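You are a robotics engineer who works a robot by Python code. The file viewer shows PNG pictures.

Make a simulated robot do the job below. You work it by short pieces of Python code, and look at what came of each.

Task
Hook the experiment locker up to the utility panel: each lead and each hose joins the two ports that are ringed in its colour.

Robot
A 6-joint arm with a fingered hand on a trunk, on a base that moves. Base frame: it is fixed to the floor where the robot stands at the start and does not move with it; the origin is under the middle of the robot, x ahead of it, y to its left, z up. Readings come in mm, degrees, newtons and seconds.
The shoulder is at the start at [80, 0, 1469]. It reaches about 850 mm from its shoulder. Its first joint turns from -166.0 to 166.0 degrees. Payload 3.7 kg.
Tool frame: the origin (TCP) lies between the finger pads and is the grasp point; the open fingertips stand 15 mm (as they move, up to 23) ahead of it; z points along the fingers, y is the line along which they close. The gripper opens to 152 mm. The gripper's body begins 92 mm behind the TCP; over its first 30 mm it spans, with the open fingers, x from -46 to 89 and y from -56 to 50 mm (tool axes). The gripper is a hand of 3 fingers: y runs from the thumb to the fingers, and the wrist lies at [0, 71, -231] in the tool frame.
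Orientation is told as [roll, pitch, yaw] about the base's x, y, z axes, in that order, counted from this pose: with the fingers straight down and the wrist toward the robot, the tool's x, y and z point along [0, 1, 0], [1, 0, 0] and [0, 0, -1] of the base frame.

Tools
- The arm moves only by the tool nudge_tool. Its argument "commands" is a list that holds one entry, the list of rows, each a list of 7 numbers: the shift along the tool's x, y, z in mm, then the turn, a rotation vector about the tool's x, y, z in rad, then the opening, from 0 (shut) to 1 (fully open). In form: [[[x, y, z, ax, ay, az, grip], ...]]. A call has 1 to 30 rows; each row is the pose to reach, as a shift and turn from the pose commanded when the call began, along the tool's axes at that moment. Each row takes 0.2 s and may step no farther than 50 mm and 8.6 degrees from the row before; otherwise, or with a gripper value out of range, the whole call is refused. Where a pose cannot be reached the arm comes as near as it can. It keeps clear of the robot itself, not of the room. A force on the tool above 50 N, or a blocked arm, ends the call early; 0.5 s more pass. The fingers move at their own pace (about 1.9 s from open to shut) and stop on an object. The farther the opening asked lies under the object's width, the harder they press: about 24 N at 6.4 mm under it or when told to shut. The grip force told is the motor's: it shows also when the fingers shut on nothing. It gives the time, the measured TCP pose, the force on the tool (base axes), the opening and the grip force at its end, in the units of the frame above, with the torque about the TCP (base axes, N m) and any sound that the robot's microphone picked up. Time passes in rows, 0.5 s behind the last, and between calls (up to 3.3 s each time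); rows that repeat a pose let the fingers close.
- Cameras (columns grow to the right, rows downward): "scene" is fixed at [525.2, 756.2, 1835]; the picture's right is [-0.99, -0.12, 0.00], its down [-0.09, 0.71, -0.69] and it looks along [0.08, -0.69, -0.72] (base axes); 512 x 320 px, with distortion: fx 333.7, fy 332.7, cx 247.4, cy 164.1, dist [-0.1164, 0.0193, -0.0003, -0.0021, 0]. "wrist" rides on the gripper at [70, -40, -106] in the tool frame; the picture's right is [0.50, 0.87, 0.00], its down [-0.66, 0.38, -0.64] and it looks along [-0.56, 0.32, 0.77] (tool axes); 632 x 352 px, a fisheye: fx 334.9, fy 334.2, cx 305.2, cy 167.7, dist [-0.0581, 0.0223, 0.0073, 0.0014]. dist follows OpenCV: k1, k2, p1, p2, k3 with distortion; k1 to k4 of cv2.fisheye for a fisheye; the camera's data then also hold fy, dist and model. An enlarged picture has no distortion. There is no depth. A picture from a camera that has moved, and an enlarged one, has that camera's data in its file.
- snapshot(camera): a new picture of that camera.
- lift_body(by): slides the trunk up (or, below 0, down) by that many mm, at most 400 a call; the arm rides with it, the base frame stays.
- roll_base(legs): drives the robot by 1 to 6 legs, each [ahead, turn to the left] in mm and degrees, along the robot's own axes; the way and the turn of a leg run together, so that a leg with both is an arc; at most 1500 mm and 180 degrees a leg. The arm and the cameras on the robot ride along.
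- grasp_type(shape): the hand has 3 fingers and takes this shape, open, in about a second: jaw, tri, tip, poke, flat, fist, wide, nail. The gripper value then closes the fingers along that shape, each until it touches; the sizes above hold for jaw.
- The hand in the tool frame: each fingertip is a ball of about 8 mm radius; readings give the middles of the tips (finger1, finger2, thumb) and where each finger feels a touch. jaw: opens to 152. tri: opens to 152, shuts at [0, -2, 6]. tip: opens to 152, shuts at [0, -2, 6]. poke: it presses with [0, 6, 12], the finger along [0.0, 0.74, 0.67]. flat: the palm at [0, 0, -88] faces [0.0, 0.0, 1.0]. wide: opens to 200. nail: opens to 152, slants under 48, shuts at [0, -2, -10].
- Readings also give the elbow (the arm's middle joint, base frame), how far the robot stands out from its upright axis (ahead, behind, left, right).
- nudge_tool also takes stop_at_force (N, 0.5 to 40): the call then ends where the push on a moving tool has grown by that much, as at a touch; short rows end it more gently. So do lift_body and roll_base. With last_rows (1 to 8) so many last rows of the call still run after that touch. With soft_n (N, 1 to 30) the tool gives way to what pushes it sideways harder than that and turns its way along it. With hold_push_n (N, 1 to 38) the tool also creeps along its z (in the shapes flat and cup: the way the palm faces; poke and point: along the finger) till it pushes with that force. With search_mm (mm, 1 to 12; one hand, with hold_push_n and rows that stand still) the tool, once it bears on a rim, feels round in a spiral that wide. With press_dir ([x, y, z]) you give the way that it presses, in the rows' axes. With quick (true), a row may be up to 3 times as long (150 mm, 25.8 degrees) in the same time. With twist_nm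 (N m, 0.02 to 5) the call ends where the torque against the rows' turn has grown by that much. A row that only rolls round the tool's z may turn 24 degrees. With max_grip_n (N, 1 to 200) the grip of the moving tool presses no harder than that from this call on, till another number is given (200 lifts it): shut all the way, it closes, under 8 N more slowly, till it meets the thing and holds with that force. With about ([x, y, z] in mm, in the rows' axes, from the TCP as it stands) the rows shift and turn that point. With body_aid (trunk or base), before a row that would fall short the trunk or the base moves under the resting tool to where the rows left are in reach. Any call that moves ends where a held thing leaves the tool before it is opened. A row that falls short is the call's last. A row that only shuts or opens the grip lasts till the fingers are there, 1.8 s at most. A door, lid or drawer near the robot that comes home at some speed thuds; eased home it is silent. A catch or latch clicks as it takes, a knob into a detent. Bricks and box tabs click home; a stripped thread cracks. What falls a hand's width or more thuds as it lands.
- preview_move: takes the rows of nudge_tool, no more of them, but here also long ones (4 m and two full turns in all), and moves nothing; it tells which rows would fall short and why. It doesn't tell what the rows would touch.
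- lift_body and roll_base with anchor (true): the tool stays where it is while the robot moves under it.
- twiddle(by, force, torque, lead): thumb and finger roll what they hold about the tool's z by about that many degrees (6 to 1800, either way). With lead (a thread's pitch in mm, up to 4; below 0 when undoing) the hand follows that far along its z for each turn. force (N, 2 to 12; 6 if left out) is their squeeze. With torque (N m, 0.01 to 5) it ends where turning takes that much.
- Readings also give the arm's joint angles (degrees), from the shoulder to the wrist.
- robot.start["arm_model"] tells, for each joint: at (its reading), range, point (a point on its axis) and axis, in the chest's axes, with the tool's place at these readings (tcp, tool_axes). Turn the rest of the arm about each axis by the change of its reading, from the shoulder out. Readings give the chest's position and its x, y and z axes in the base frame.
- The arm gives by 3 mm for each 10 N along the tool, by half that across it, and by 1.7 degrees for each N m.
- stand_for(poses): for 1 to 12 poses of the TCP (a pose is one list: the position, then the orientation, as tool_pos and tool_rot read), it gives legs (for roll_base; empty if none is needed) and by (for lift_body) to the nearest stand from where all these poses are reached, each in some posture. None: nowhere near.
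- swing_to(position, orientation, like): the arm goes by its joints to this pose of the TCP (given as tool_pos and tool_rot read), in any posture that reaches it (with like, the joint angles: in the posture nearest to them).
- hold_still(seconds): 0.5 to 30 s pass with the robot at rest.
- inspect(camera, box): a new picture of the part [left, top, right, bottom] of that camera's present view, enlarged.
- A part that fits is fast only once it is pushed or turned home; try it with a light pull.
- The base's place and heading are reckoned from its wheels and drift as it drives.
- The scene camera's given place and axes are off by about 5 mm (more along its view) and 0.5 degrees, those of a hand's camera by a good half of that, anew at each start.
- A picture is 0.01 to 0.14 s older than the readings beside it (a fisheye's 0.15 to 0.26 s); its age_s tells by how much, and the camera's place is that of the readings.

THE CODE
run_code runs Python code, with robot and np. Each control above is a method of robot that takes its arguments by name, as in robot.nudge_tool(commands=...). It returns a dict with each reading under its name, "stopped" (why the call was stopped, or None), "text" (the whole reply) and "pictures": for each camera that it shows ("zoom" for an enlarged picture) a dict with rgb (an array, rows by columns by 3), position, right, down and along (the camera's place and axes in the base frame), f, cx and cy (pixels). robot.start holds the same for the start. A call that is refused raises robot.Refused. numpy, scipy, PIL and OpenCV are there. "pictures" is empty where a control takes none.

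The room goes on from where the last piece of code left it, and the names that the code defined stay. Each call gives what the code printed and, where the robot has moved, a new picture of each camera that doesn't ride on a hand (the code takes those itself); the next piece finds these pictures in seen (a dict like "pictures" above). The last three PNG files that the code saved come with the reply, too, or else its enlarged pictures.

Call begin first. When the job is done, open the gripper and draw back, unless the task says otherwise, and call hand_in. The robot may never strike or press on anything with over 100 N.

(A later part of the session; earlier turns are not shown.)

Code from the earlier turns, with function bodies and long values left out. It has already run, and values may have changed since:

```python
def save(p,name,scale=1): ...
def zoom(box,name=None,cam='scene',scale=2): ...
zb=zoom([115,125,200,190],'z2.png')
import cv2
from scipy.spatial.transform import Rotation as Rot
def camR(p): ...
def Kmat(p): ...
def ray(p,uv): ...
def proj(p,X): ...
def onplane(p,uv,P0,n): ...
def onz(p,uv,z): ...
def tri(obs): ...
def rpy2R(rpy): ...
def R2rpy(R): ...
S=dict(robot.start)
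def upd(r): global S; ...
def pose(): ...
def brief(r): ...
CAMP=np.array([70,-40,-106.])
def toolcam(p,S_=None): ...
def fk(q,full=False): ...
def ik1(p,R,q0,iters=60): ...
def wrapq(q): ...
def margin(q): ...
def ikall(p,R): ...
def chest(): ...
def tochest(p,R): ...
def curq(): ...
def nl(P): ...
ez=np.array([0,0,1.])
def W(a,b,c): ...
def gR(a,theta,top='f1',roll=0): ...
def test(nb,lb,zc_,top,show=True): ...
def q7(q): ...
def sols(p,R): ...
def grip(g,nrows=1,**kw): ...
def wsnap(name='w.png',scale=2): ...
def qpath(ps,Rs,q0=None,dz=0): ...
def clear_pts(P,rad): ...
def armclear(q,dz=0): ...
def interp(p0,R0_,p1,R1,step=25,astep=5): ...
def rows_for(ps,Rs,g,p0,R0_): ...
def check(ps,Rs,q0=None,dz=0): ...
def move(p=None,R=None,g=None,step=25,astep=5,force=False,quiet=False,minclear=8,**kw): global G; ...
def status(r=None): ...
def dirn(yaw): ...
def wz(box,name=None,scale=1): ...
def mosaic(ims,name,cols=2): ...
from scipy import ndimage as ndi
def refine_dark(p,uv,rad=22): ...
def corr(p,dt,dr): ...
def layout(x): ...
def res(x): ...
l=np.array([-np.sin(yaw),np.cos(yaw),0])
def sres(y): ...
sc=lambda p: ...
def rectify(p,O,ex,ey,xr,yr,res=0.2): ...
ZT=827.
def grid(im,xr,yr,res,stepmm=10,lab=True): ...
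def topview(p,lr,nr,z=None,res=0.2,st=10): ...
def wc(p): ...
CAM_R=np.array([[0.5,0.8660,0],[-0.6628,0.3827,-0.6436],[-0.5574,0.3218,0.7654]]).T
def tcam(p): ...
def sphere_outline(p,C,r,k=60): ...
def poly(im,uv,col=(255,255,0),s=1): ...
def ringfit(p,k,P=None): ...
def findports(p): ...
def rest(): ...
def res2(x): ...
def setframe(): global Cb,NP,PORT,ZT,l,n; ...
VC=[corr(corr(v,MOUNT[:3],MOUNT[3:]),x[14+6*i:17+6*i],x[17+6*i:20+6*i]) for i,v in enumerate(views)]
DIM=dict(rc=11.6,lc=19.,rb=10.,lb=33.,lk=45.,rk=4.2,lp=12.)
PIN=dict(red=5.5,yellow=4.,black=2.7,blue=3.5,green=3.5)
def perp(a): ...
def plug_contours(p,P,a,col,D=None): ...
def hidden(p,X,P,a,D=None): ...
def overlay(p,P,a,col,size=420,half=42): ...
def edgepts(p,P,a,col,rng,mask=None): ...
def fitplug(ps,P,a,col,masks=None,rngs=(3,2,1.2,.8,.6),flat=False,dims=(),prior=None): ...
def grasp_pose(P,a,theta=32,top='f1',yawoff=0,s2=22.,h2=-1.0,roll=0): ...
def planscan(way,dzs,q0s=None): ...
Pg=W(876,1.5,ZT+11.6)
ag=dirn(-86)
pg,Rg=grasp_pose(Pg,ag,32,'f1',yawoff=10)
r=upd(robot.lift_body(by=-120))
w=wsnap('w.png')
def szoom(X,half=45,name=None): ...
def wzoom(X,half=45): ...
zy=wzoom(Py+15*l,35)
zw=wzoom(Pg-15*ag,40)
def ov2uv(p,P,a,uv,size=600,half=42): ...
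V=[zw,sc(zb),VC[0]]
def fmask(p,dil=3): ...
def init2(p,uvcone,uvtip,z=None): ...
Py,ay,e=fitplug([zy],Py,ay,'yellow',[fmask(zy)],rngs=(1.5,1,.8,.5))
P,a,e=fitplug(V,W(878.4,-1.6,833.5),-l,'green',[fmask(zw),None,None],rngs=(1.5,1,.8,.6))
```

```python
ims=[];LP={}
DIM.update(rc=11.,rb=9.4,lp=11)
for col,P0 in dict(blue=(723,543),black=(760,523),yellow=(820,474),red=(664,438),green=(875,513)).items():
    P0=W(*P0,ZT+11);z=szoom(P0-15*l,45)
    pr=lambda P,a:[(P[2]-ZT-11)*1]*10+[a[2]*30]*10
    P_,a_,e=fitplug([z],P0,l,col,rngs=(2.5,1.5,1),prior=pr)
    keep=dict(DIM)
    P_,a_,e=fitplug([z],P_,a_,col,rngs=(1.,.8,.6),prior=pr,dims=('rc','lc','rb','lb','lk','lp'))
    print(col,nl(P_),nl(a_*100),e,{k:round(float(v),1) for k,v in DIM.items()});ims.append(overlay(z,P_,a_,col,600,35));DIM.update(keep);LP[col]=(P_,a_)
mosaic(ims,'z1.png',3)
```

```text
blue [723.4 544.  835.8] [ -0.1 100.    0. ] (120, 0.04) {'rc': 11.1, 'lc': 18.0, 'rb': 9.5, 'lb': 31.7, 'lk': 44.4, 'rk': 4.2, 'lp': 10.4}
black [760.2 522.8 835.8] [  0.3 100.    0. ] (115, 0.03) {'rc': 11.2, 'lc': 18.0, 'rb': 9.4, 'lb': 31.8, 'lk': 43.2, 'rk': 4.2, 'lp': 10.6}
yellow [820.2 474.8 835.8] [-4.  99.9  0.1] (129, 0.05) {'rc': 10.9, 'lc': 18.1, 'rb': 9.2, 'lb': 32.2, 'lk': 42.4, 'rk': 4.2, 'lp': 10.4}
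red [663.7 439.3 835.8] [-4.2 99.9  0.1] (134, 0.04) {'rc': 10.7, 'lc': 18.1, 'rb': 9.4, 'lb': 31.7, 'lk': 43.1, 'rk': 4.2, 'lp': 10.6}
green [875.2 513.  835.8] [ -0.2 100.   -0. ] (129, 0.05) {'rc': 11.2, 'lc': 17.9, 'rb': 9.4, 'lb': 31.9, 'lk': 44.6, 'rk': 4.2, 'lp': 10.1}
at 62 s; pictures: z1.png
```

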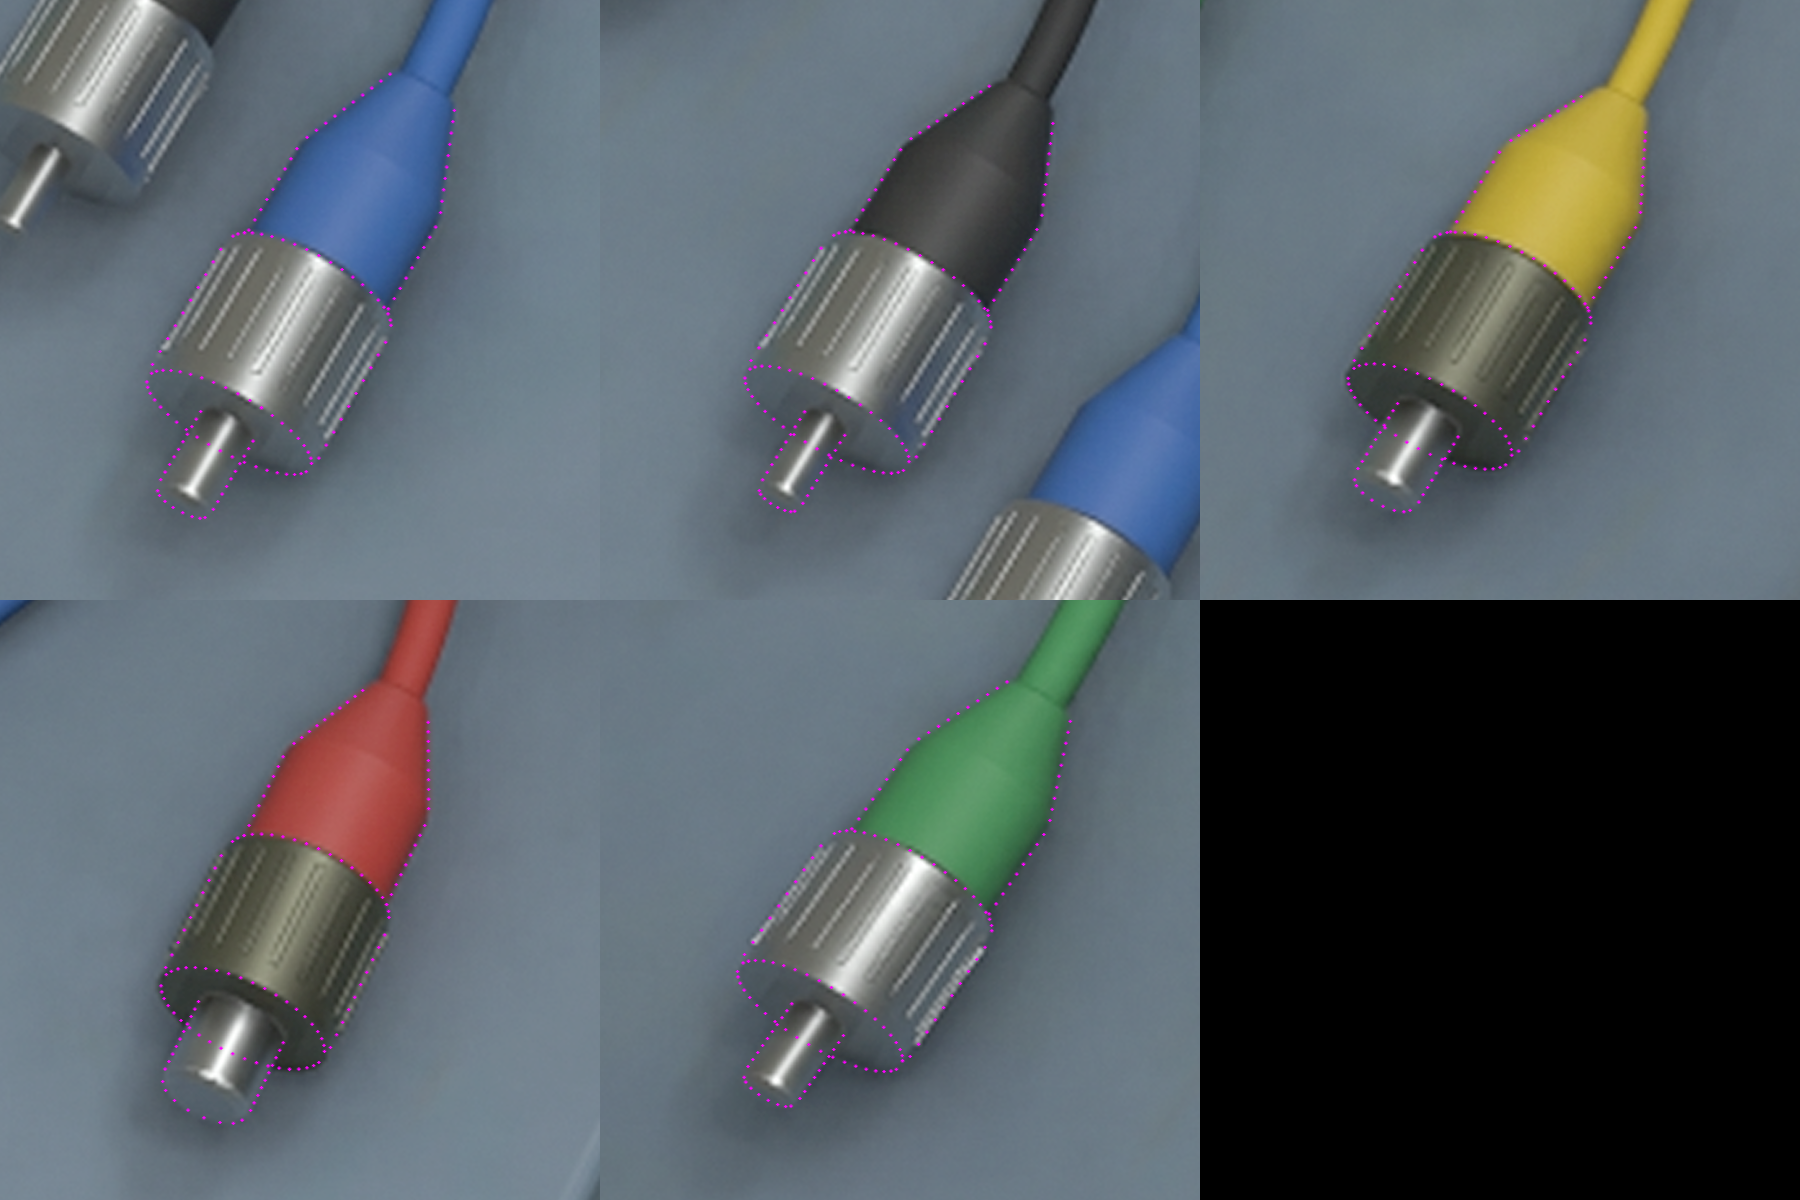

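```python
DIM.update(rc=11.05,lc=18.,rb=9.35,lb=32.,lk=44.,rk=4.2,lp=10.8);PIN.update(red=5.,yellow=3.5,black=2.25,blue=3.,green=3.)
RK=dict(red=3.5,yellow=3.3,black=4.,blue=4.3,green=4.3)
DIM['rk']=3.3;Py,ay=init2(zy,(115,440),(408,158));Py,ay,e=fitplug([zy],Py,ay,'yellow',[fmask(zy)],rngs=(1.5,1,.8,.5));print(nl(Py),nl(ay*100),e)
DIM['rk']=4.3
P,a,e=fitplug([zw],W(878.4,-1.6,833.5),-l,'green',[fmask(zw)],rngs=(1.5,1,.8,.6),prior=lambda P,a:[(P[2]-ZT-10)*.3]*5+[a[2]*30]*5);print(nl(P),nl(a*100),e)
mosaic([overlay(zw,P,a,'green',600),overlay(zy,Py,ay,'yellow',600,30)],'z1.png')
pg,Rg=grasp_pose(P,a,32,'f1',yawoff=10,s2=21,h2=0)
print(nl(pg))
move(pg+12*ez,Rg,step=8)
r=move(pg-6*ez,Rg,step=1.5,stop_at_force=2.0);print(r['text'])
zw=wzoom(P-15*a,40);save(zw,'z2.png')
```

```text
[841.8 -39.7 833. ] [  5.7 -99.7   4.5] (103, 0.09)
[879.8   0.5 834.8] [  -1. -100.   -0.] (66, 0.14)
[880.1  20.7 847.3]
Traceback (most recent call last):
  File "code27", line 10, in <module>
    move(pg+12*ez,Rg,step=8)
    ~~~~^^^^^^^^^^^^^^^^^^^^
  File "code11", line 35, in move
    if not force and(not c['ok'] or c['margin']<1 or c['clear'].min()<minclear): raise RuntimeError(f'check failed {c}')
                                                                                 ^^^^^^^^^^^^^^^^^^^^^^^^^^^^^^^^^^^^^^^
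RuntimeError: check failed {'ok': True, 'margin': np.float64(48.9), 'clear': array([174., 155., 123.,  86.,  41.,   2.]), 'qend': array([  9.,  21.,  68., -23., -47., 123.])}
at 62 s; pictures: z1.png
```

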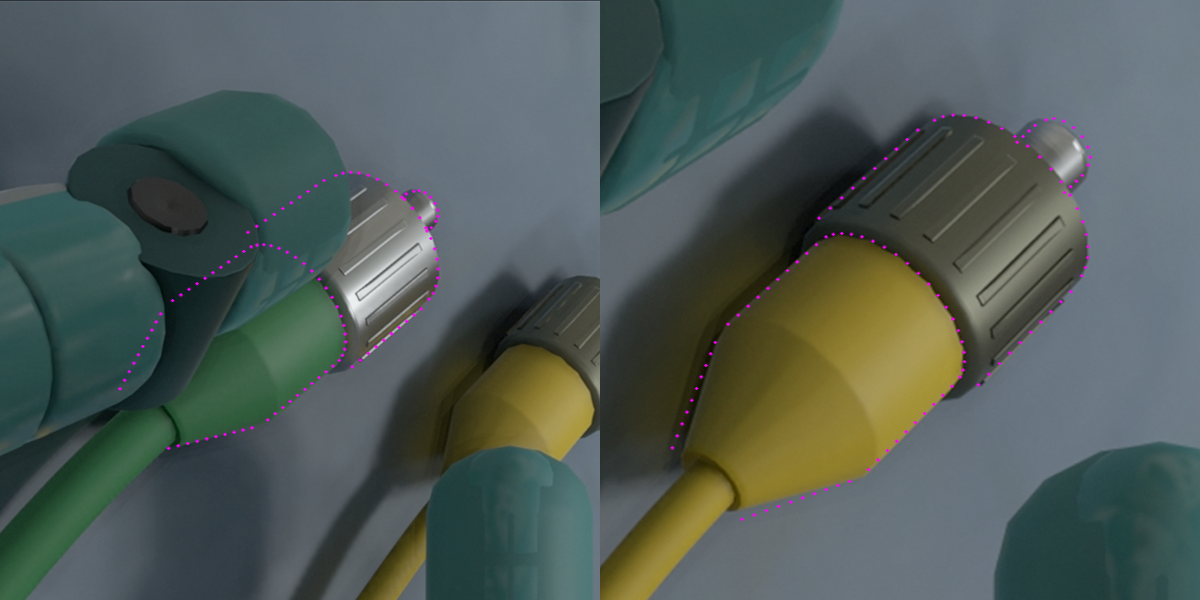

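```python
pg,Rg=grasp_pose(P,a,32,'f1',yawoff=16,s2=21,h2=0)
move(pg+12*ez,Rg,step=8)
r=move(pg-6*ez,Rg,step=1.5,stop_at_force=2.0);print(r['text'])
zw=wzoom(P-15*a,40);save(zw,'z2.png')
```

```text
nl [878.9  20.6 859.8] F [ 0.1  0.  -0.6] T [0.01, 0.02, -0.01] w 42.2 gf 0.1 q [ 10.  18.  73. -16. -46. 113.] cz 1352.8 ["joints allow a turn about the tool's z of: [30.0, -100.0]"]
!! time_s: 65.6
tool_pos: [855.2, -207.9, 849.8]
tool_rot: [54.2, -25.1, -162.3]
contact_force: [-0.8, 0.5, 0.2]
ft_torque: [0.01, 0.0, 0.01]
gripper_width: 42.3
grip_force: 0.0
shape: jaw
fingertips: [[25.8, 14.3, 6.2], [-26.3, 14.7, 6.2], [0.3, -29.5, 6.8]]
joint angles: [10.5, 18.6, 0.0, 70.6, -15.6, -43.9, 112.8]
elbow: [557.0, 81.8, 1037.7]
joints allow a turn about the tool's z of: [30.0, -100.0]
trunk travel left (down, up): [-710.0, 130.0]
robot x, y, heading: [349.9, 159.8, -15.1]
stands out: [656.0, 268.0, 304.0, 304.0]
chest position: [350.6, 162.5, 1352.8]
chest axes: [[0.9665, -0.2567, -0.0001], [0.2567, 0.9665, 0.0], [0.0001, -0.0001, 1.0]]
stopped in row 11: the force on the tool changed by as much as was asked; the commanded pose now lies on the row's line, as far along as the tool got
nl [879.9  19.9 849.8] F [-0.9  0.3  0.2] T [0.01, 0.0, 0.01] w 42.3 gf 0.0 q [ 10.  19.  71. -16. -44. 113.] cz 1352.8 ["joints allow a turn about the tool's z of: [30.0, -100.0]", "stopped in row 11: the force on the tool changed by as much as was asked; the commanded pose now lies on the row's line, as far along as the tool got"]
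time_s: 65.6
tool_pos: [855.2, -207.9, 849.8]
tool_rot: [54.2, -25.1, -162.3]
contact_force: [-0.8, 0.5, 0.2]
ft_torque: [0.01, 0.0, 0.01]
gripper_width: 42.3
grip_force: 0.0
shape: jaw
fingertips: [[25.8, 14.3, 6.2], [-26.3, 14.7, 6.2], [0.3, -29.5, 6.8]]
joint angles: [10.5, 18.6, 0.0, 70.6, -15.6, -43.9, 112.8]
elbow: [557.0, 81.8, 1037.7]
joints allow a turn about the tool's z of: [30.0, -100.0]
trunk travel left (down, up): [-710.0, 130.0]
robot x, y, heading: [349.9, 159.8, -15.1]
stands out: [656.0, 268.0, 304.0, 304.0]
chest position: [350.6, 162.5, 1352.8]
chest axes: [[0.9665, -0.2567, -0.0001], [0.2567, 0.9665, 0.0], [0.0001, -0.0001, 1.0]]
stopped in row 11: the force on the tool changed by as much as was asked; the commanded pose now lies on the row's line, as far along as the tool got
at 66 s; pictures: scene, z2.png
```

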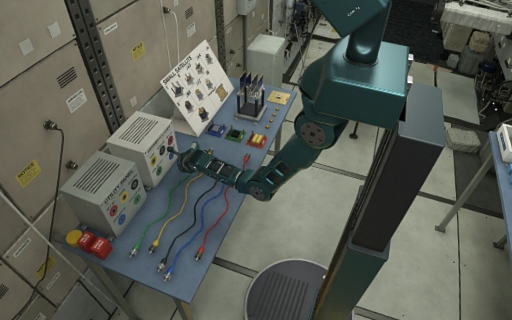

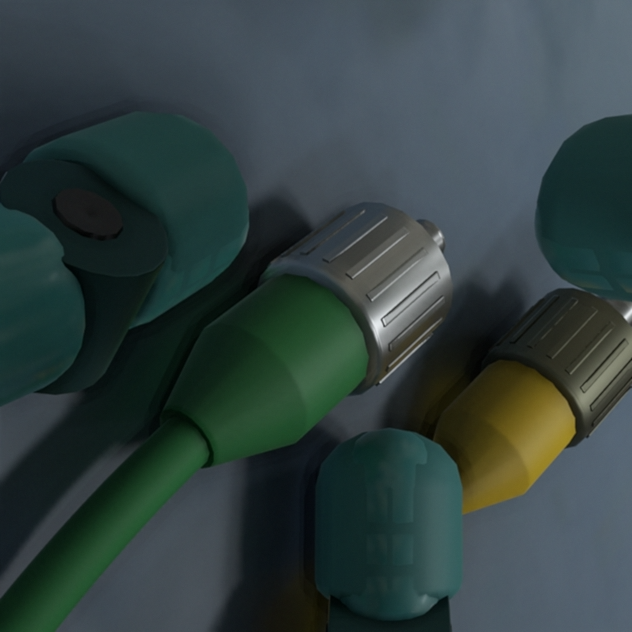

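```python
def tips_w():
    t,R=pose();return t+np.array(S['fingertips'])@R.T
def rel(P,a):
    u,v=perp(a);up=-v if v[2]<0 else v;left=np.cross(up,a)
    return np.array([[(x-P)@a,(x-P)@left,(x-P)@up] for x in tips_w()])
rest()
P,a,e=fitplug([zw],P,a,'green',[fmask(zw)],rngs=(2.5,1.5,1,.8,.6),prior=lambda P,a:[(P[2]-ZT-10)*.3]*5+[a[2]*30]*5);print(nl(P),nl(a*100),e)
print(rel(P,a))
G=0.22;r=grip(G,2);status(r)
t,R=pose();r=move(t-6*ez,R,step=1,stop_at_force=3.5,quiet=True);status(r);print(rel(P,a),tips_w()[:,2])
zw2=wzoom(P-15*a,40)
mosaic([overlay(zw,P,a,'green',600),overlay(zw2,P,a,'green',600)],'z1.png')
```

```text
[880.    1.4 834.7] [  -0.9 -100.     0. ] (77, 0.11)
[[  0.9   6.8  36.6]
 [-13.9 -25.2  -1.3]
 [-28.   24.8  -0.9]]
nl [880.7  20.9 849.4] F [-0.7 -0.4 -0.1] T [0.01, -0.01, -0.04] w 35.0 gf 0.1 q [ 10.  19.  71. -16. -44. 113.] cz 1352.8 ['mean force: [0.0, 0.09, 0.14]', "joints allow a turn about the tool's z of: [30.0, -100.0]"]
nl [879.4  21.9 844. ] F [0.8 0.4 1.1] T [0.02, 0.05, 0.01] w 34.6 gf 0.2 q [ 10.  19.  69. -16. -43. 113.] cz 1352.8 ["joints allow a turn about the tool's z of: [20.0, -100.0]"]
[[ -2.7   3.9  27.5]
 [-16.5 -21.8  -5.1]
 [-29.1  20.4  -5.1]] [862.2 829.6 829.5]
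at 70 s; pictures: scene, z1.png
```

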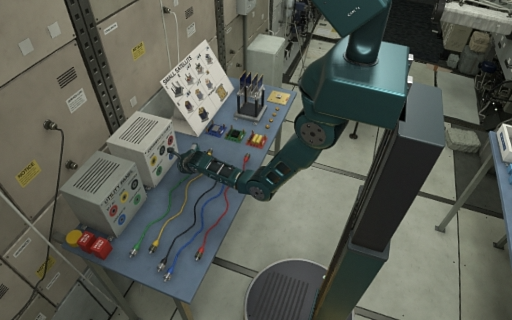

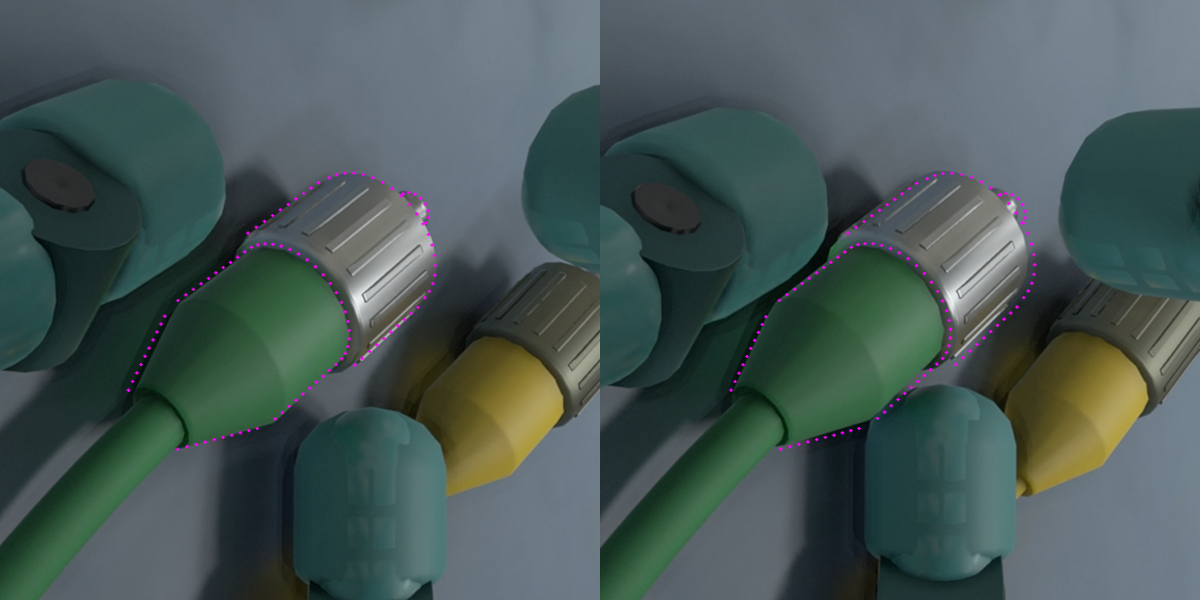

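```python
flatp=lambda P,a:[a[2]*30]*5
P,a,e=fitplug([zw2],P,a,'green',[fmask(zw2)],rngs=(2.5,1.5,1,.8,.6,.5),prior=flatp);print(nl(P),nl(a*100),e)
print(rel(P,a))
r=grip(G,4);status(r)
t,R=pose();r=move(t-4*ez,R,step=1,stop_at_force=4,quiet=True);status(r);print(rel(P,a),tips_w()[:,2])
r=grip(G,4);status(r)
mosaic([overlay(zw2,P,a,'green',600)],'z1.png',1)
```

```text
[880.4   1.  833.3] [   0.2 -100.     0. ] (73, 0.07)
[[ -3.    3.5  28.9]
 [-17.  -22.   -3.7]
 [-29.2  20.3  -3.7]]
nl [879.4  21.9 844. ] F [ 0.5 -0.2  1.3] T [0.02, 0.08, 0.05] w 34.6 gf 0.0 q [ 10.  19.  69. -16. -43. 113.] cz 1352.8 ['mean force: [0.0, -0.32, 1.8]', "joints allow a turn about the tool's z of: [20.0, -100.0]"]
!! time_s: 72.0
tool_pos: [853.4, -206.1, 846.5]
tool_rot: [54.0, -25.1, -162.3]
contact_force: [-0.4, -0.8, 0.1]
ft_torque: [0.02, 0.04, -0.02]
gripper_width: 35.4
grip_force: 0.0
shape: jaw
fingertips: [[21.6, 12.9, 6.0], [-21.3, 13.4, 5.8], [-0.2, -25.0, 6.2]]
joint angles: [10.4, 18.5, 0.0, 69.9, -15.9, -43.2, 113.2]
elbow: [555.9, 83.4, 1035.7]
joints allow a turn about the tool's z of: [20.0, -100.0]
trunk travel left (down, up): [-710.0, 130.0]
robot x, y, heading: [349.9, 159.8, -15.1]
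stands out: [655.0, 268.0, 304.0, 304.0]
chest position: [350.6, 162.5, 1352.7]
chest axes: [[0.9665, -0.2566, -0.0001], [0.2566, 0.9665, 0.0], [0.0001, 0.0, 1.0]]
stopped in row 4: the force on the tool changed by as much as was asked; the commanded pose now lies on the row's line, as far along as the tool got
nl [877.7  21.1 846.5] F [-0.2 -0.9  0.1] T [0.02, 0.04, -0.02] w 35.4 gf 0.0 q [ 10.  18.  70. -16. -43. 113.] cz 1352.7 ["joints allow a turn about the tool's z of: [20.0, -100.0]", "stopped in row 4: the force on the tool changed by as much as was asked; the commanded pose now lies on the row's line, as far along as the tool got"]
[[ -2.2   1.8  31.3]
 [-15.5 -24.5   0.1]
 [-27.3  17.7  -0.7]] [864.6 833.5 832.4]
nl [877.5  21.1 846.5] F [0.3 0.6 1.3] T [0.02, 0.05, -0.04] w 35.3 gf 0.2 q [ 10.  18.  70. -16. -43. 113.] cz 1352.8 ['mean force: [0.68, -0.15, 0.76]', "joints allow a turn about the tool's z of: [20.0, -100.0]"]
at 73 s; pictures: scene, z1.png
```

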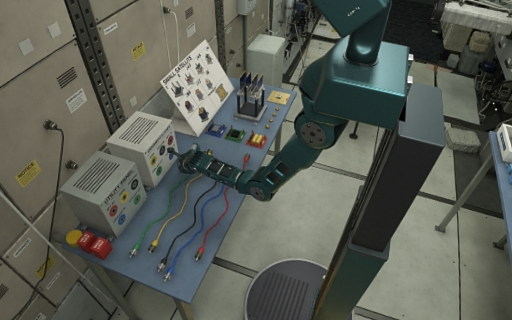

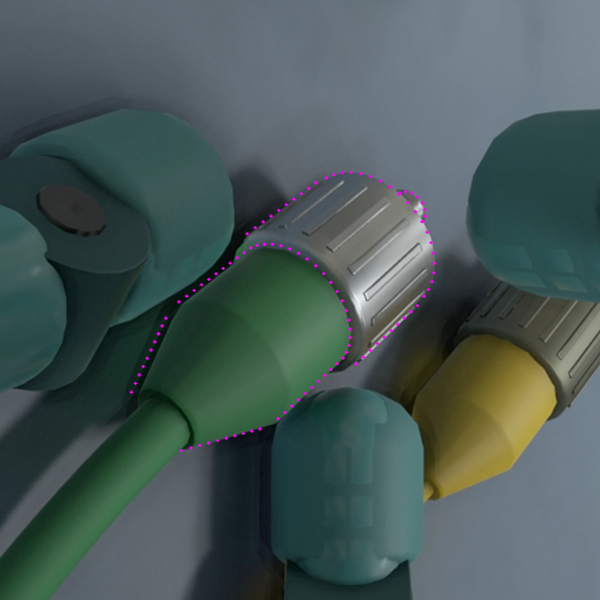

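```python
G=0.0;r=grip(0.0,3,max_grip_n=10);print(r['text'])
zw3=wzoom(P-15*a,40)
P3,a3,e=fitplug([zw3],P,a,'green',[fmask(zw3)],rngs=(3,2.5,1.5,1,.8,.6,.5));print(nl(P3),nl(a3*100),e);print(rel(P3,a3))
mosaic([zw3,overlay(zw3,P3,a3,'green',600)],'z1.png',2)
```

```text
time_s: 74.3
tool_pos: [853.1, -206.1, 846.5]
tool_rot: [54.2, -25.0, -162.4]
contact_force: [-1.1, -0.2, 0.3]
mean force: [-0.05, 0.25, 0.51]
ft_torque: [0.04, 0.0, 0.01]
gripper_width: 19.8
grip_force: 0.1
shape: jaw
fingertips: [[8.9, 5.1, 6.7], [-17.1, 9.8, 7.0], [-0.6, -23.3, 6.0]]
touch: [-, [-12.7, 3.5, 8.0], [-4.6, -16.4, 5.1]]
joint angles: [10.4, 18.4, 0.0, 69.9, -16.0, -43.1, 113.3]
elbow: [555.9, 83.4, 1035.7]
joints allow a turn about the tool's z of: [20.0, -100.0]
trunk travel left (down, up): [-710.0, 130.0]
robot x, y, heading: [349.9, 159.8, -15.1]
stands out: [655.0, 268.0, 304.0, 304.0]
chest position: [350.5, 162.6, 1352.8]
chest axes: [[0.9665, -0.2567, 0.0], [0.2567, 0.9665, 0.0], [0.0, 0.0, 1.0]]
[880.1   0.3 833.5] [ -0.3 -99.8  -6.9] (58, 0.05)
[[-11.3   0.2  17.4]
 [-15.5 -18.9  -0.3]
 [-27.3  16.1  -2.3]]
at 74 s; pictures: scene, z1.png
```

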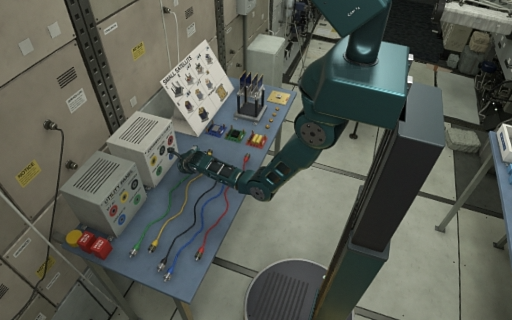

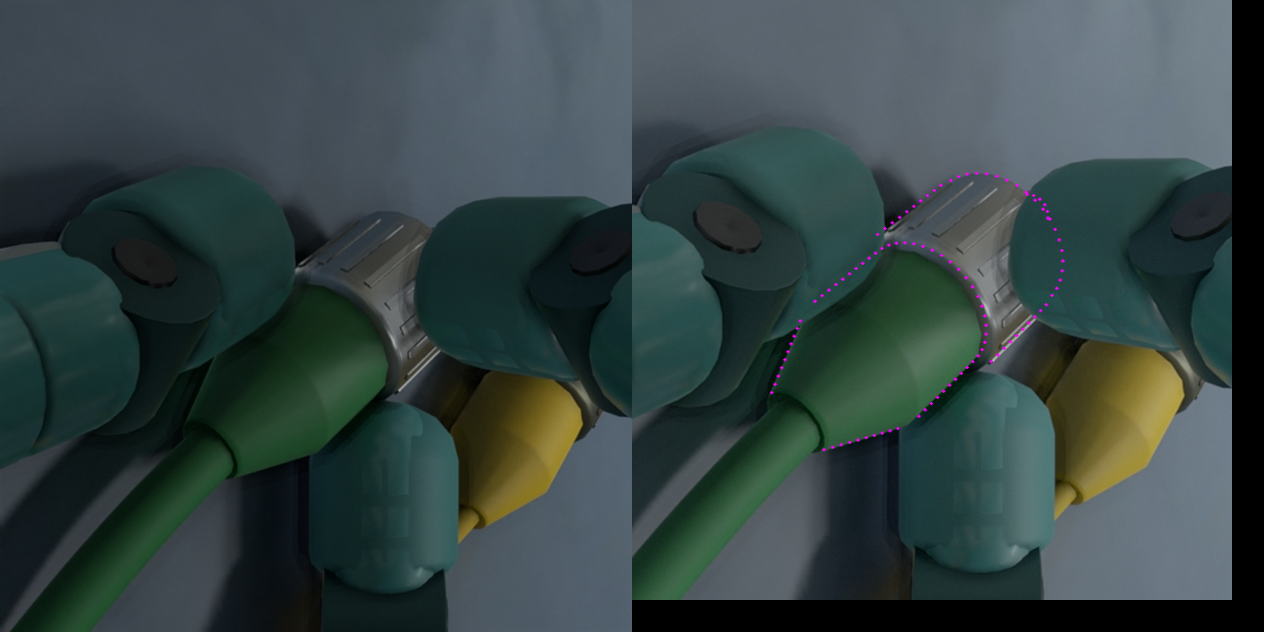

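```python
def rel_move(dp,dR=None,step=5,astep=4,g=None,about=None,tail=0,**kw):
    """shift by dp (world) and turn by the world rotation vector dR from the commanded pose"""
    global G
    if g is not None: G=g
    t,R=pose();dp=np.array(dp,float);rv=np.zeros(3) if dR is None else np.array(dR,float)
    k=int(max(1,np.ceil(np.linalg.norm(dp)/step),np.ceil(np.degrees(np.linalg.norm(rv))/astep)))
    rows=[]
    for i in range(1,k+1):
        d=dp*i/k
        if about is not None: d=d+(about-t)-Rot.from_rotvec(rv*i/k).apply(about-t)
        rows.append([*map(float,R.T@d),*map(float,R.T@rv*i/k),float(G)])
    rows+=[rows[-1]]*tail
    r=upd(robot.nudge_tool(commands=[rows],**kw));status(r);return r
def status(r=None):
    r=r or S
    std=('time_s','tool_pos','tool_rot','contact_force','ft_torque','gripper_width','grip_force','shape','fingertips','joint angles','elbow','trunk travel','robot x','stands out','chest ','at ','joints allow','mean force')
    ex=[x for x in r['text'].split('\n') if not x.startswith(std)]
    F=np.array(r.get('mean force',r['contact_force']))
    print('nl',nl(np.array(r['tool_pos'])),'Fm' if 'mean force' in r else 'F',nl(F),'T',np.round(r['ft_torque'],2).tolist(),'w',r['gripper_width'],'gf',r['grip_force'],'q',curq().round(),'cz',S['chest position'][2],ex)
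r=grip(0.0,4,max_grip_n=10);status(r);print(r['fingertips'])
zw3=wzoom(P-15*a,40)
r=rel_move(15*ez,step=3,tail=2);print(r['fingertips'])
zw4=wzoom(P-15*a+15*ez,40)
mosaic([zw3,zw4],'z1.png',2)
```

```text
nl [878.5  21.7 848.4] Fm [-0.8  0.3  2.5] T [-0.03, 0.02, -0.02] w 16.3 gf 9.8 q [ 10.  18.  70. -16. -43. 113.] cz 1353.5 ['touch: [[-2.0, 2.4, 10.8], [-14.6, 2.7, 11.7], [-3.9, -14.3, 5.4]]']
[[1.4, 0.7, 4.1], [-15.1, 8.9, 6.4], [-0.5, -19.0, 4.5]]
nl [879.2  21.7 861.1] F [ 0.3 -0.3 -0.2] T [0.0, 0.01, -0.02] w 13.1 gf 6.7 q [ 10.  18.  74. -15. -46. 112.] cz 1353.5 ['stopped in row 6: the held thing left the tool; the commanded pose is now the measured one']
[[-1.2, -0.3, 3.4], [-10.7, 6.4, 4.2], [-0.2, -14.2, 4.4]]
at 77 s; pictures: scene, z1.png
```

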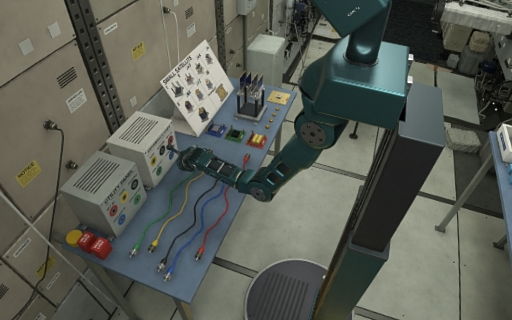

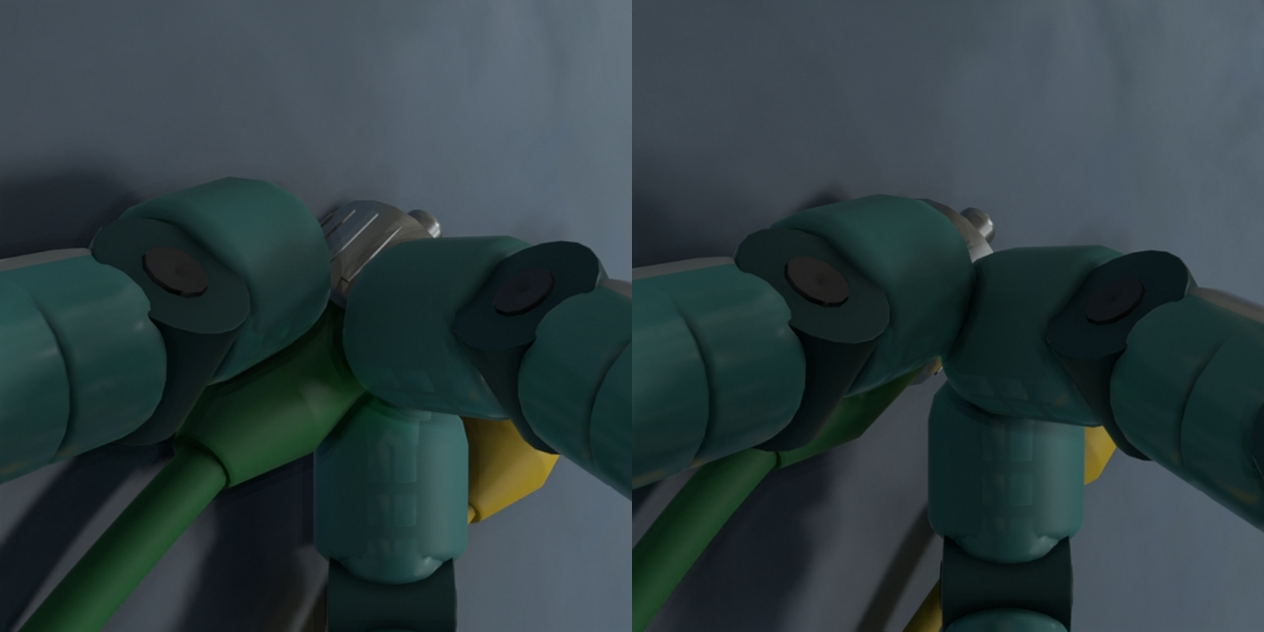

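```python
G=0.25;r=grip(G,2);status(r);rest()
zw5=wzoom(P-15*a+8*ez,40)
P5,a5,e=fitplug([zw5],P,a,'green',[fmask(zw5)],rngs=(4,3,2.5,1.5,1,.8,.6,.5),prior=flatp);print(nl(P5),nl(a5*100),e)
t,R=zw3['tool']
for a0 in(dirn(-90),dirn(-80),dirn(-85)+.15*ez):
    P4,a4,e=fitplug([zw3],P,a0,'green',[fmask(zw3)],rngs=(3,2.5,1.5,1,.8,.6,.5));print(nl(P4),nl(a4*100),e)
tp=t+np.array([[1.4, 0.7, 4.1], [-15.1, 8.9, 6.4], [-0.5, -19.0, 4.5]])@R.T
tc=t+np.array([[-2.0, 2.4, 10.8], [-14.6, 2.7, 11.7], [-3.9, -14.3, 5.4]])@R.T
print([nl(x) for x in tp],[nl(x) for x in tc],nl(zw3['position']),nl(t+R@CAMP))
im=zw3['rgb'].copy()
for C in tp: poly(im,sphere_outline(zw3,C,8))
mosaic([im,overlay(zw3,P4,a4,'green',600),overlay(zw5,P5,a5,'green',600)],'z1.png',3)
```

```text
nl [879.3  21.5 861. ] Fm [ 0.1  0.1 -0.3] T [-0.01, -0.04, 0.01] w 37.4 gf 0.0 q [ 10.  18.  74. -15. -46. 112.] cz 1353.5 []
[883.3   0.3 833.6] [ 11.  -99.4  -0.1] (67, 0.08)
[882.1   2.  838.3] [ 15.9 -92.8  33.7] (32, 0.09)
[881.6  -0.8 830.5] [ 10.9 -99.4  -2.4] (37, 0.03)
[877.9  -5.6 825.7] [ 14.  -98.5  10. ] (31, 0.07)
[array([879.7,  17.5, 847.6]), array([864. ,  16.7, 837.7]), array([893.7,  27.4, 837.6])] [array([877.9,  12.3, 842.3]), array([870.3,  15.2, 832.6]), array([888.3,  25.4, 836.6])] [927.7 107.1 934.9] [927.  106.6 938.8]
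at 79 s; pictures: scene, z1.png
```

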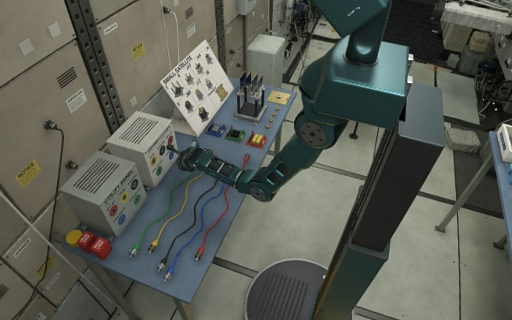

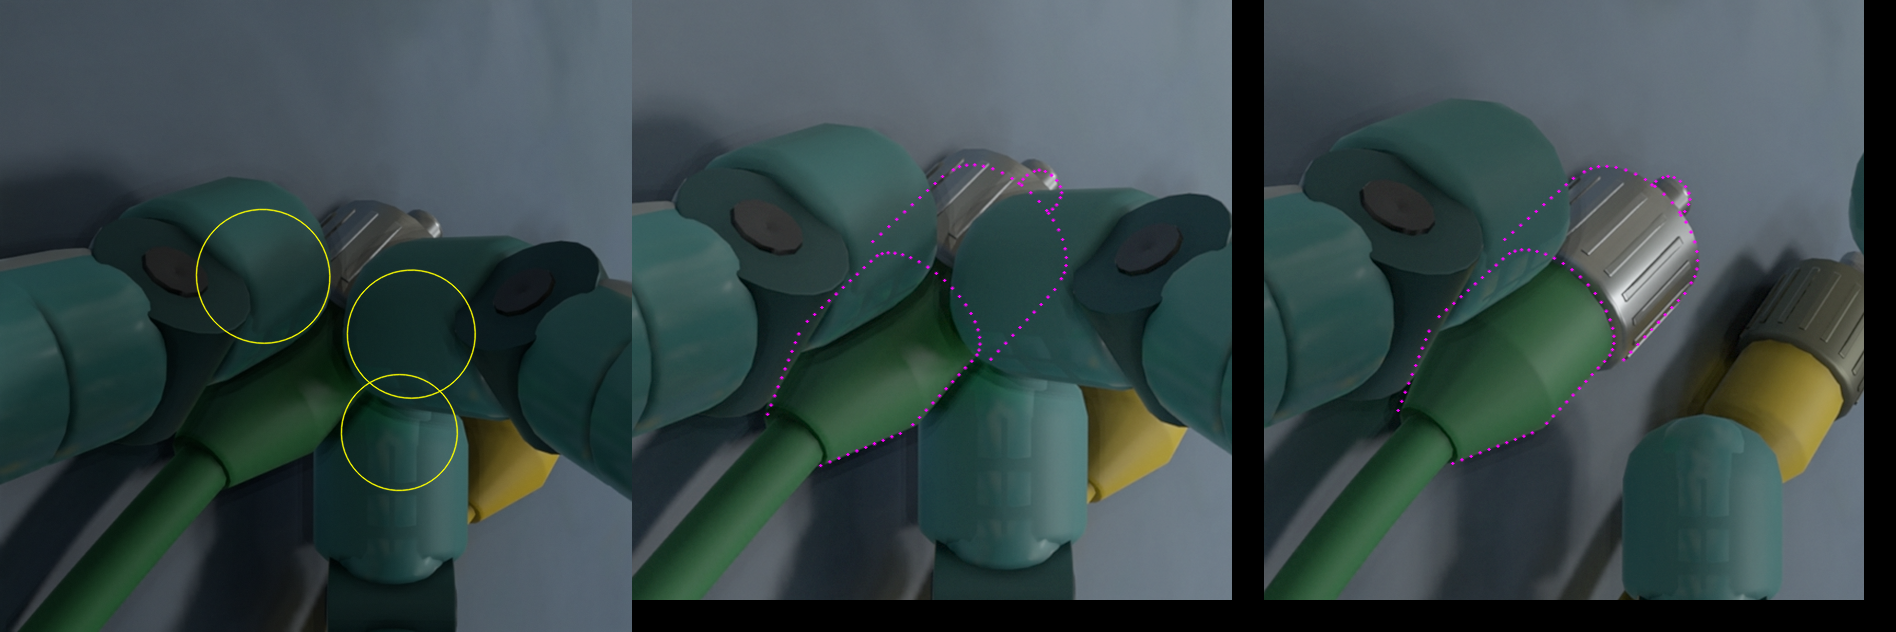

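```python
def bytool(z):
    t,R=pose();q=dict(z);q['position']=t+R@CAMP;q['right'],q['down'],q['along']=(R@CAM_R).T;q['tool']=(t,R)
    return wc(q)
U_,_,Vt_=np.linalg.svd(CAM_R);CAM_R=U_@Vt_
def wzoom(X,half=45):
    p=bytool(w);c=proj(p,X);h=half*p['f']/np.linalg.norm(X-p['position'])
    c=np.clip(c,[h,h],[632-h,352-h])
    return bytool(wz([float(c[0]-h),float(c[1]-h),float(c[0]+h),float(c[1]+h)]))
zw=wzoom(P5-15*a5+8*ez,40)
P,a,e=fitplug([zw],P5,a5,'green',[fmask(zw)],rngs=(2.5,1.5,1,.8,.6,.5),prior=flatp);print(nl(P),nl(a*100),e)
pg,Rg=grasp_pose(P,a,32,'f1',yawoff=9,s2=25,h2=-2)
t,R=pose();dR=Rot.from_matrix(Rg@R.T).as_rotvec();print(nl(pg-t),np.degrees(dR))
d=pg-t;d[2]+=7
rel_move(d,dR,step=4,g=0.22,tail=2)
zw=wzoom(P-15*a,40)
P,a,e=fitplug([zw],P,a,'green',[fmask(zw)],rngs=(2.5,1.5,1,.8,.6,.5),prior=flatp);print(nl(P),nl(a*100),e);print(rel(P,a))
mosaic([overlay(zw,P,a,'green',600)],'z1.png',1)
```

```text
[884.1   0.9 834.5] [ 10.4 -99.5  -0. ] (68, 0.1)
[  2.4   3.5 -16. ] [ 0.  -0.  -0.6]
nl [881.2  27.2 851.6] Fm [ 0.  -0.2  0.1] T [0.02, 0.0, 0.0] w 32.9 gf 0.0 q [ 10.  19.  70. -17. -44. 115.] cz 1353.5 []
[883.3   0.8 833.1] [ 11.4 -99.4   0. ] (81, 0.07)
[[ -7.3   3.6  37.5]
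 [-25.5 -20.9   4.9]
 [-30.7  22.8   5.7]]
at 80 s; pictures: scene, z1.png
```

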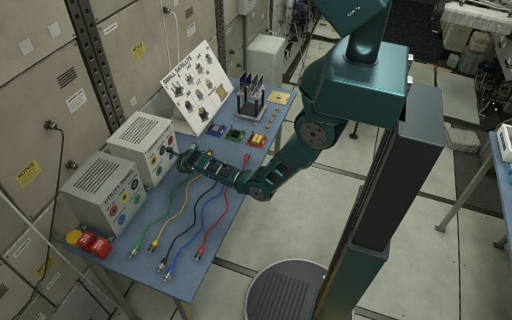

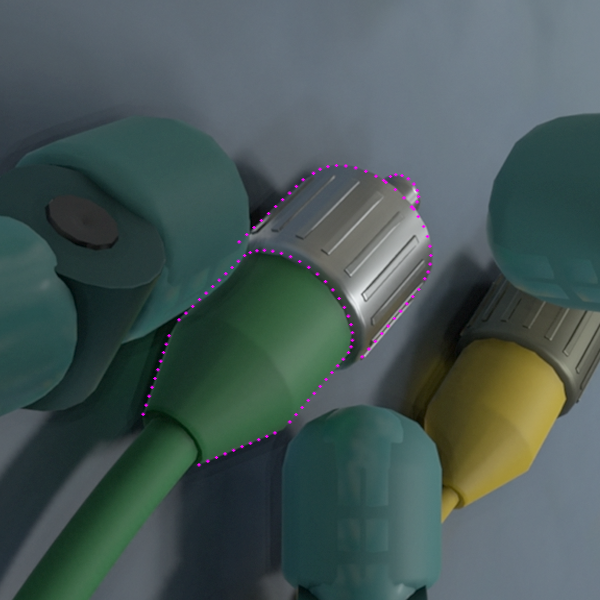

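```python
def touches(r): 
    return [x for x in r['text'].split('\n') if x.startswith('touch')]
left=np.cross(ez,a)
rel_move(3*a-1*left-3*ez,step=3,g=0.185,tail=1)
r=rel_move(-8*ez,step=1,stop_at_force=3.5)
r=grip(G,4);status(r)
zw=wzoom(P-15*a,40)
P,a,e=fitplug([zw],P,a,'green',[fmask(zw)],rngs=(2.5,1.5,1,.8,.6,.5),prior=flatp);print(nl(P),nl(a*100),e);print(rel(P,a))
mosaic([overlay(zw,P,a,'green',600)],'z1.png',1)
```

```text
nl [881.6  23.5 848.3] F [-0.1  0.4  0.6] T [0.0, 0.01, 0.02] w 26.3 gf 2.8 q [ 10.  19.  70. -17. -44. 114.] cz 1353.5 ['touch: [-, [-15.1, 3.9, 7.3], [-5.7, -16.5, 5.9]]']
nl [879.7  22.1 840.6] F [-0.5  0.1  2.3] T [0.01, -0.01, 0.0] w 27.8 gf 0.4 q [ 10.  19.  68. -17. -42. 115.] cz 1353.5 ['touch: [-, [-14.3, 3.7, 6.6], [-3.8, -19.4, 10.1]]']
nl [879.8  22.1 840.6] Fm [-0.  -0.2  2.6] T [-0.01, 0.0, -0.03] w 27.8 gf 0.6 q [ 10.  19.  68. -17. -42. 115.] cz 1353.5 ['touch: [-, [-14.1, 3.7, 7.8], [-4.5, -19.4, 10.5]]']
[883.   -1.7 831.7] [ 12.8 -99.2  -0.1] (55, 0.05)
[[ -7.8   1.4  23.6]
 [-22.1 -17.5  -3.7]
 [-28.   17.4  -3.5]]
at 84 s; pictures: scene, z1.png
```

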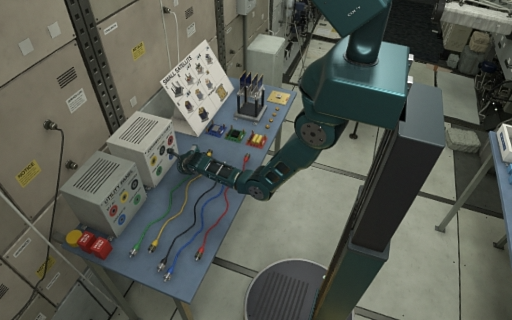

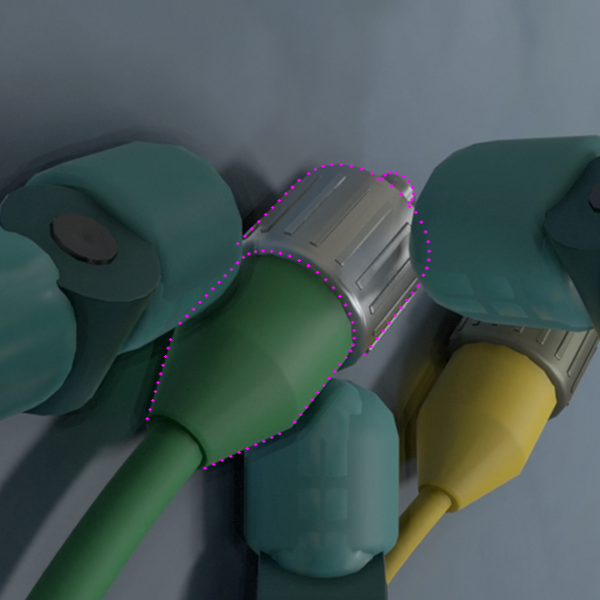

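```python
G=0.135;r=grip(G,4,max_grip_n=200);status(r);print(r['fingertips'])
zw3=wzoom(P-15*a,40)
r=rel_move(20*ez,step=3,tail=2);print(r['fingertips'])
zw4=wzoom(P-15*a+20*ez,40)
P4,a4,e=fitplug([zw4],P+20*ez,a,'green',[fmask(zw4)],rngs=(3,2.5,1.5,1,.8,.6,.5));print(nl(P4),nl(a4*100),e);print(rel(P4,a4))
mosaic([zw3,zw4,overlay(zw4,P4,a4,'green',600)],'z1.png',3)
```

```text
nl [879.6  23.4 842.6] Fm [-0.2 -0.1  3.2] T [-0.06, 0.01, -0.02] w 22.8 gf 12.0 q [ 10.  19.  68. -18. -42. 115.] cz 1353.5 ['touch: [[6.1, 3.2, 10.6], [-12.7, 4.4, 5.9], [-1.7, -13.4, 5.5]]']
[[8.3, 4.6, 1.2], [-16.1, 9.0, 5.2], [0.8, -19.0, 5.8]]
nl [880.6  23.2 861.2] Fm [ 0.2  0.2 -0.4] T [-0.01, 0.0, -0.02] w 20.7 gf 0.5 q [ 10.  19.  73. -16. -46. 113.] cz 1353.5 ['touch: [-, [-14.7, 4.7, 7.3], [-3.0, -13.6, 5.2]]']
[[13.7, 7.8, 5.3], [-17.5, 10.6, 5.9], [0.2, -20.5, 6.7]]
[883.7  -3.1 850.8] [ 14.2 -99.   -0.8] (47, 0.04)
[[-13.9   2.   20.8]
 [-24.5 -17.2  -1.5]
 [-28.2  18.4  -1.8]]
at 88 s; pictures: scene, z1.png
```

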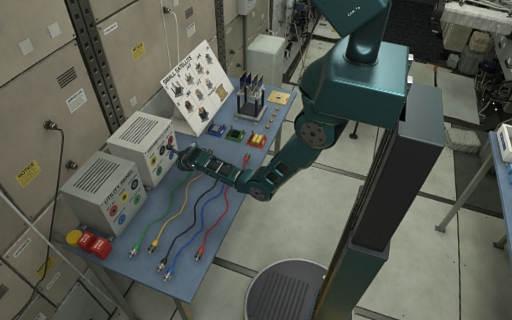

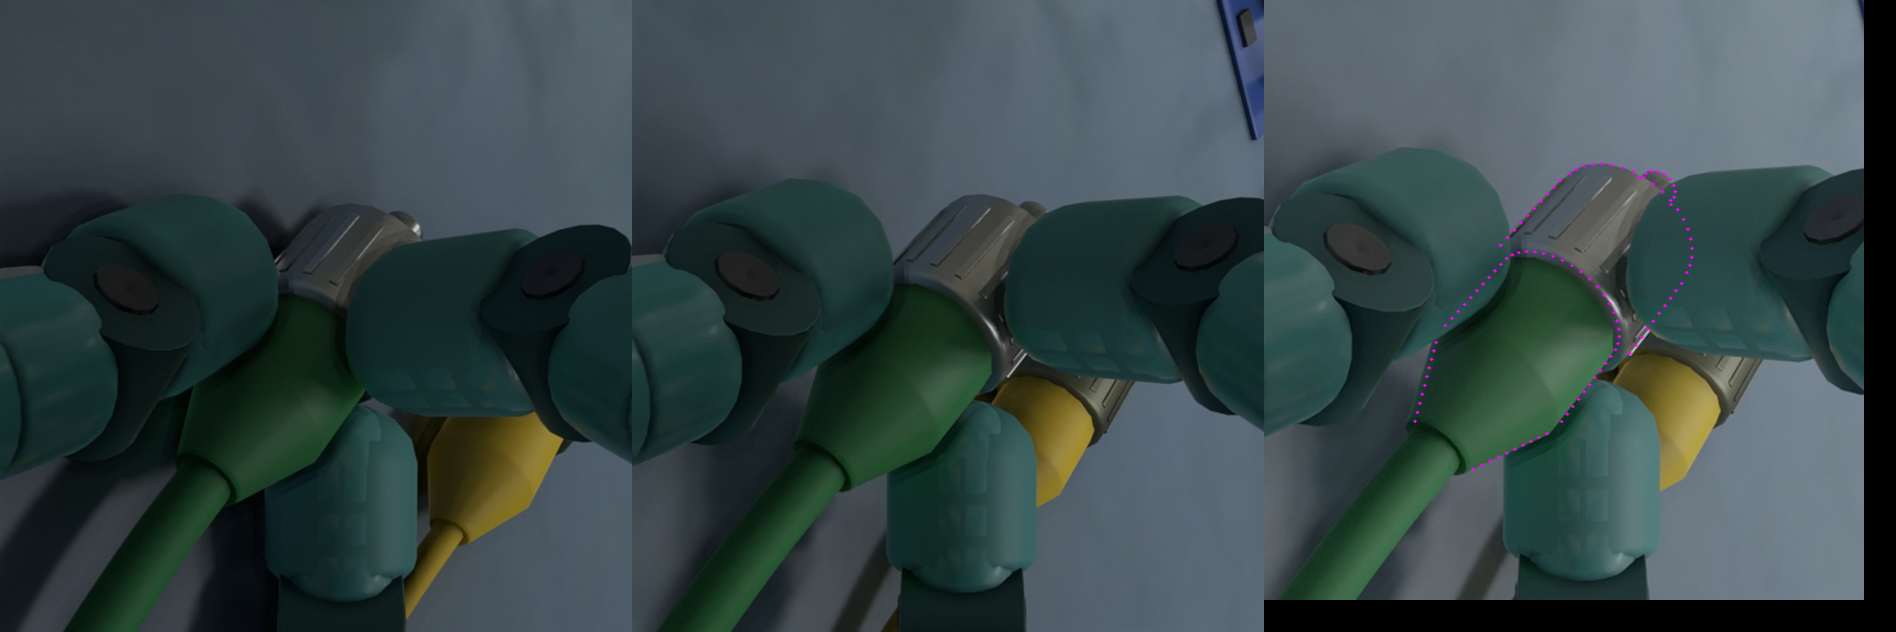

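```python
rel_move(-6*ez,step=3)
P4=P4-6*ez
ims=[]
for f_ in(3,6,10):
    G=0.0;r=grip(0.0,8,max_grip_n=f_);status(r);print(r['fingertips'])
    zw4=wzoom(P4-15*a4,40)
    P4,a4,e=fitplug([zw4],P4,a4,'green',[fmask(zw4)],rngs=(3,2.5,1.5,1,.8,.6,.5));print(nl(P4),nl(a4*100),e);print(rel(P4,a4))
    ims.append(overlay(zw4,P4,a4,'green',600))
    if r['stopped'] or r['gripper_width']<12: break
mosaic(ims,'z1.png',3)
```

```text
nl [879.5  22.5 852.9] F [ 1.1  0.2 -0.8] T [0.02, -0.01, -0.02] w 20.8 gf 1.3 q [ 10.  19.  71. -16. -45. 114.] cz 1353.5 ['touch: [-, [-13.5, 3.8, 8.3], [-3.0, -14.5, 6.3]]']
nl [879.7  22.4 853.1] Fm [-0.1  0.  -0.3] T [0.02, 0.01, -0.01] w 22.1 gf 3.0 q [ 10.  19.  71. -16. -45. 114.] cz 1353.5 ['touch: [-, [-14.1, 4.4, 6.8], [-3.1, -13.6, 4.9]]']
[[12.4, 8.4, 3.8], [-17.4, 10.4, 5.6], [-0.4, -20.1, 5.6]]
[883.3  -2.8 844. ] [ 14.5 -98.9   0.8] (46, 0.05)
[[-14.2   0.2  19.9]
 [-24.  -17.5  -2.2]
 [-28.2  17.2  -2.3]]
nl [879.7  22.4 853.1] Fm [ 0.1  0.2 -0.4] T [-0.01, -0.02, -0.01] w 22.1 gf 3.2 q [ 10.  19.  71. -16. -45. 114.] cz 1353.5 ['touch: [-, [-13.6, 3.4, 7.2], [-2.2, -14.2, 5.5]]']
[[12.4, 8.4, 3.8], [-17.4, 10.4, 5.6], [-0.4, -20.1, 5.6]]
[883.3  -2.9 843.9] [ 14.5 -98.9   0.6] (46, 0.06)
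[[-14.3   0.2  19.9]
 [-24.  -17.5  -2.1]
 [-28.3  17.2  -2.3]]
nl [879.7  22.4 853.1] Fm [ 0.1  0.1 -0.4] T [0.01, 0.03, -0.02] w 20.6 gf 4.9 q [ 10.  19.  71. -16. -45. 114.] cz 1353.5 ['touch: [-, [-14.1, 3.4, 6.5], [-3.0, -14.4, 5.8]]']
[[11.0, 6.6, 2.5], [-17.4, 10.4, 5.6], [-0.8, -19.2, 5.7]]
[883.5  -2.7 844.2] [ 15.1 -98.9   0.7] (40, 0.07)
[[-16.4   0.6  18.6]
 [-24.  -17.6  -2.4]
 [-27.8  16.1  -2.6]]
at 94 s; pictures: scene, z1.png
```

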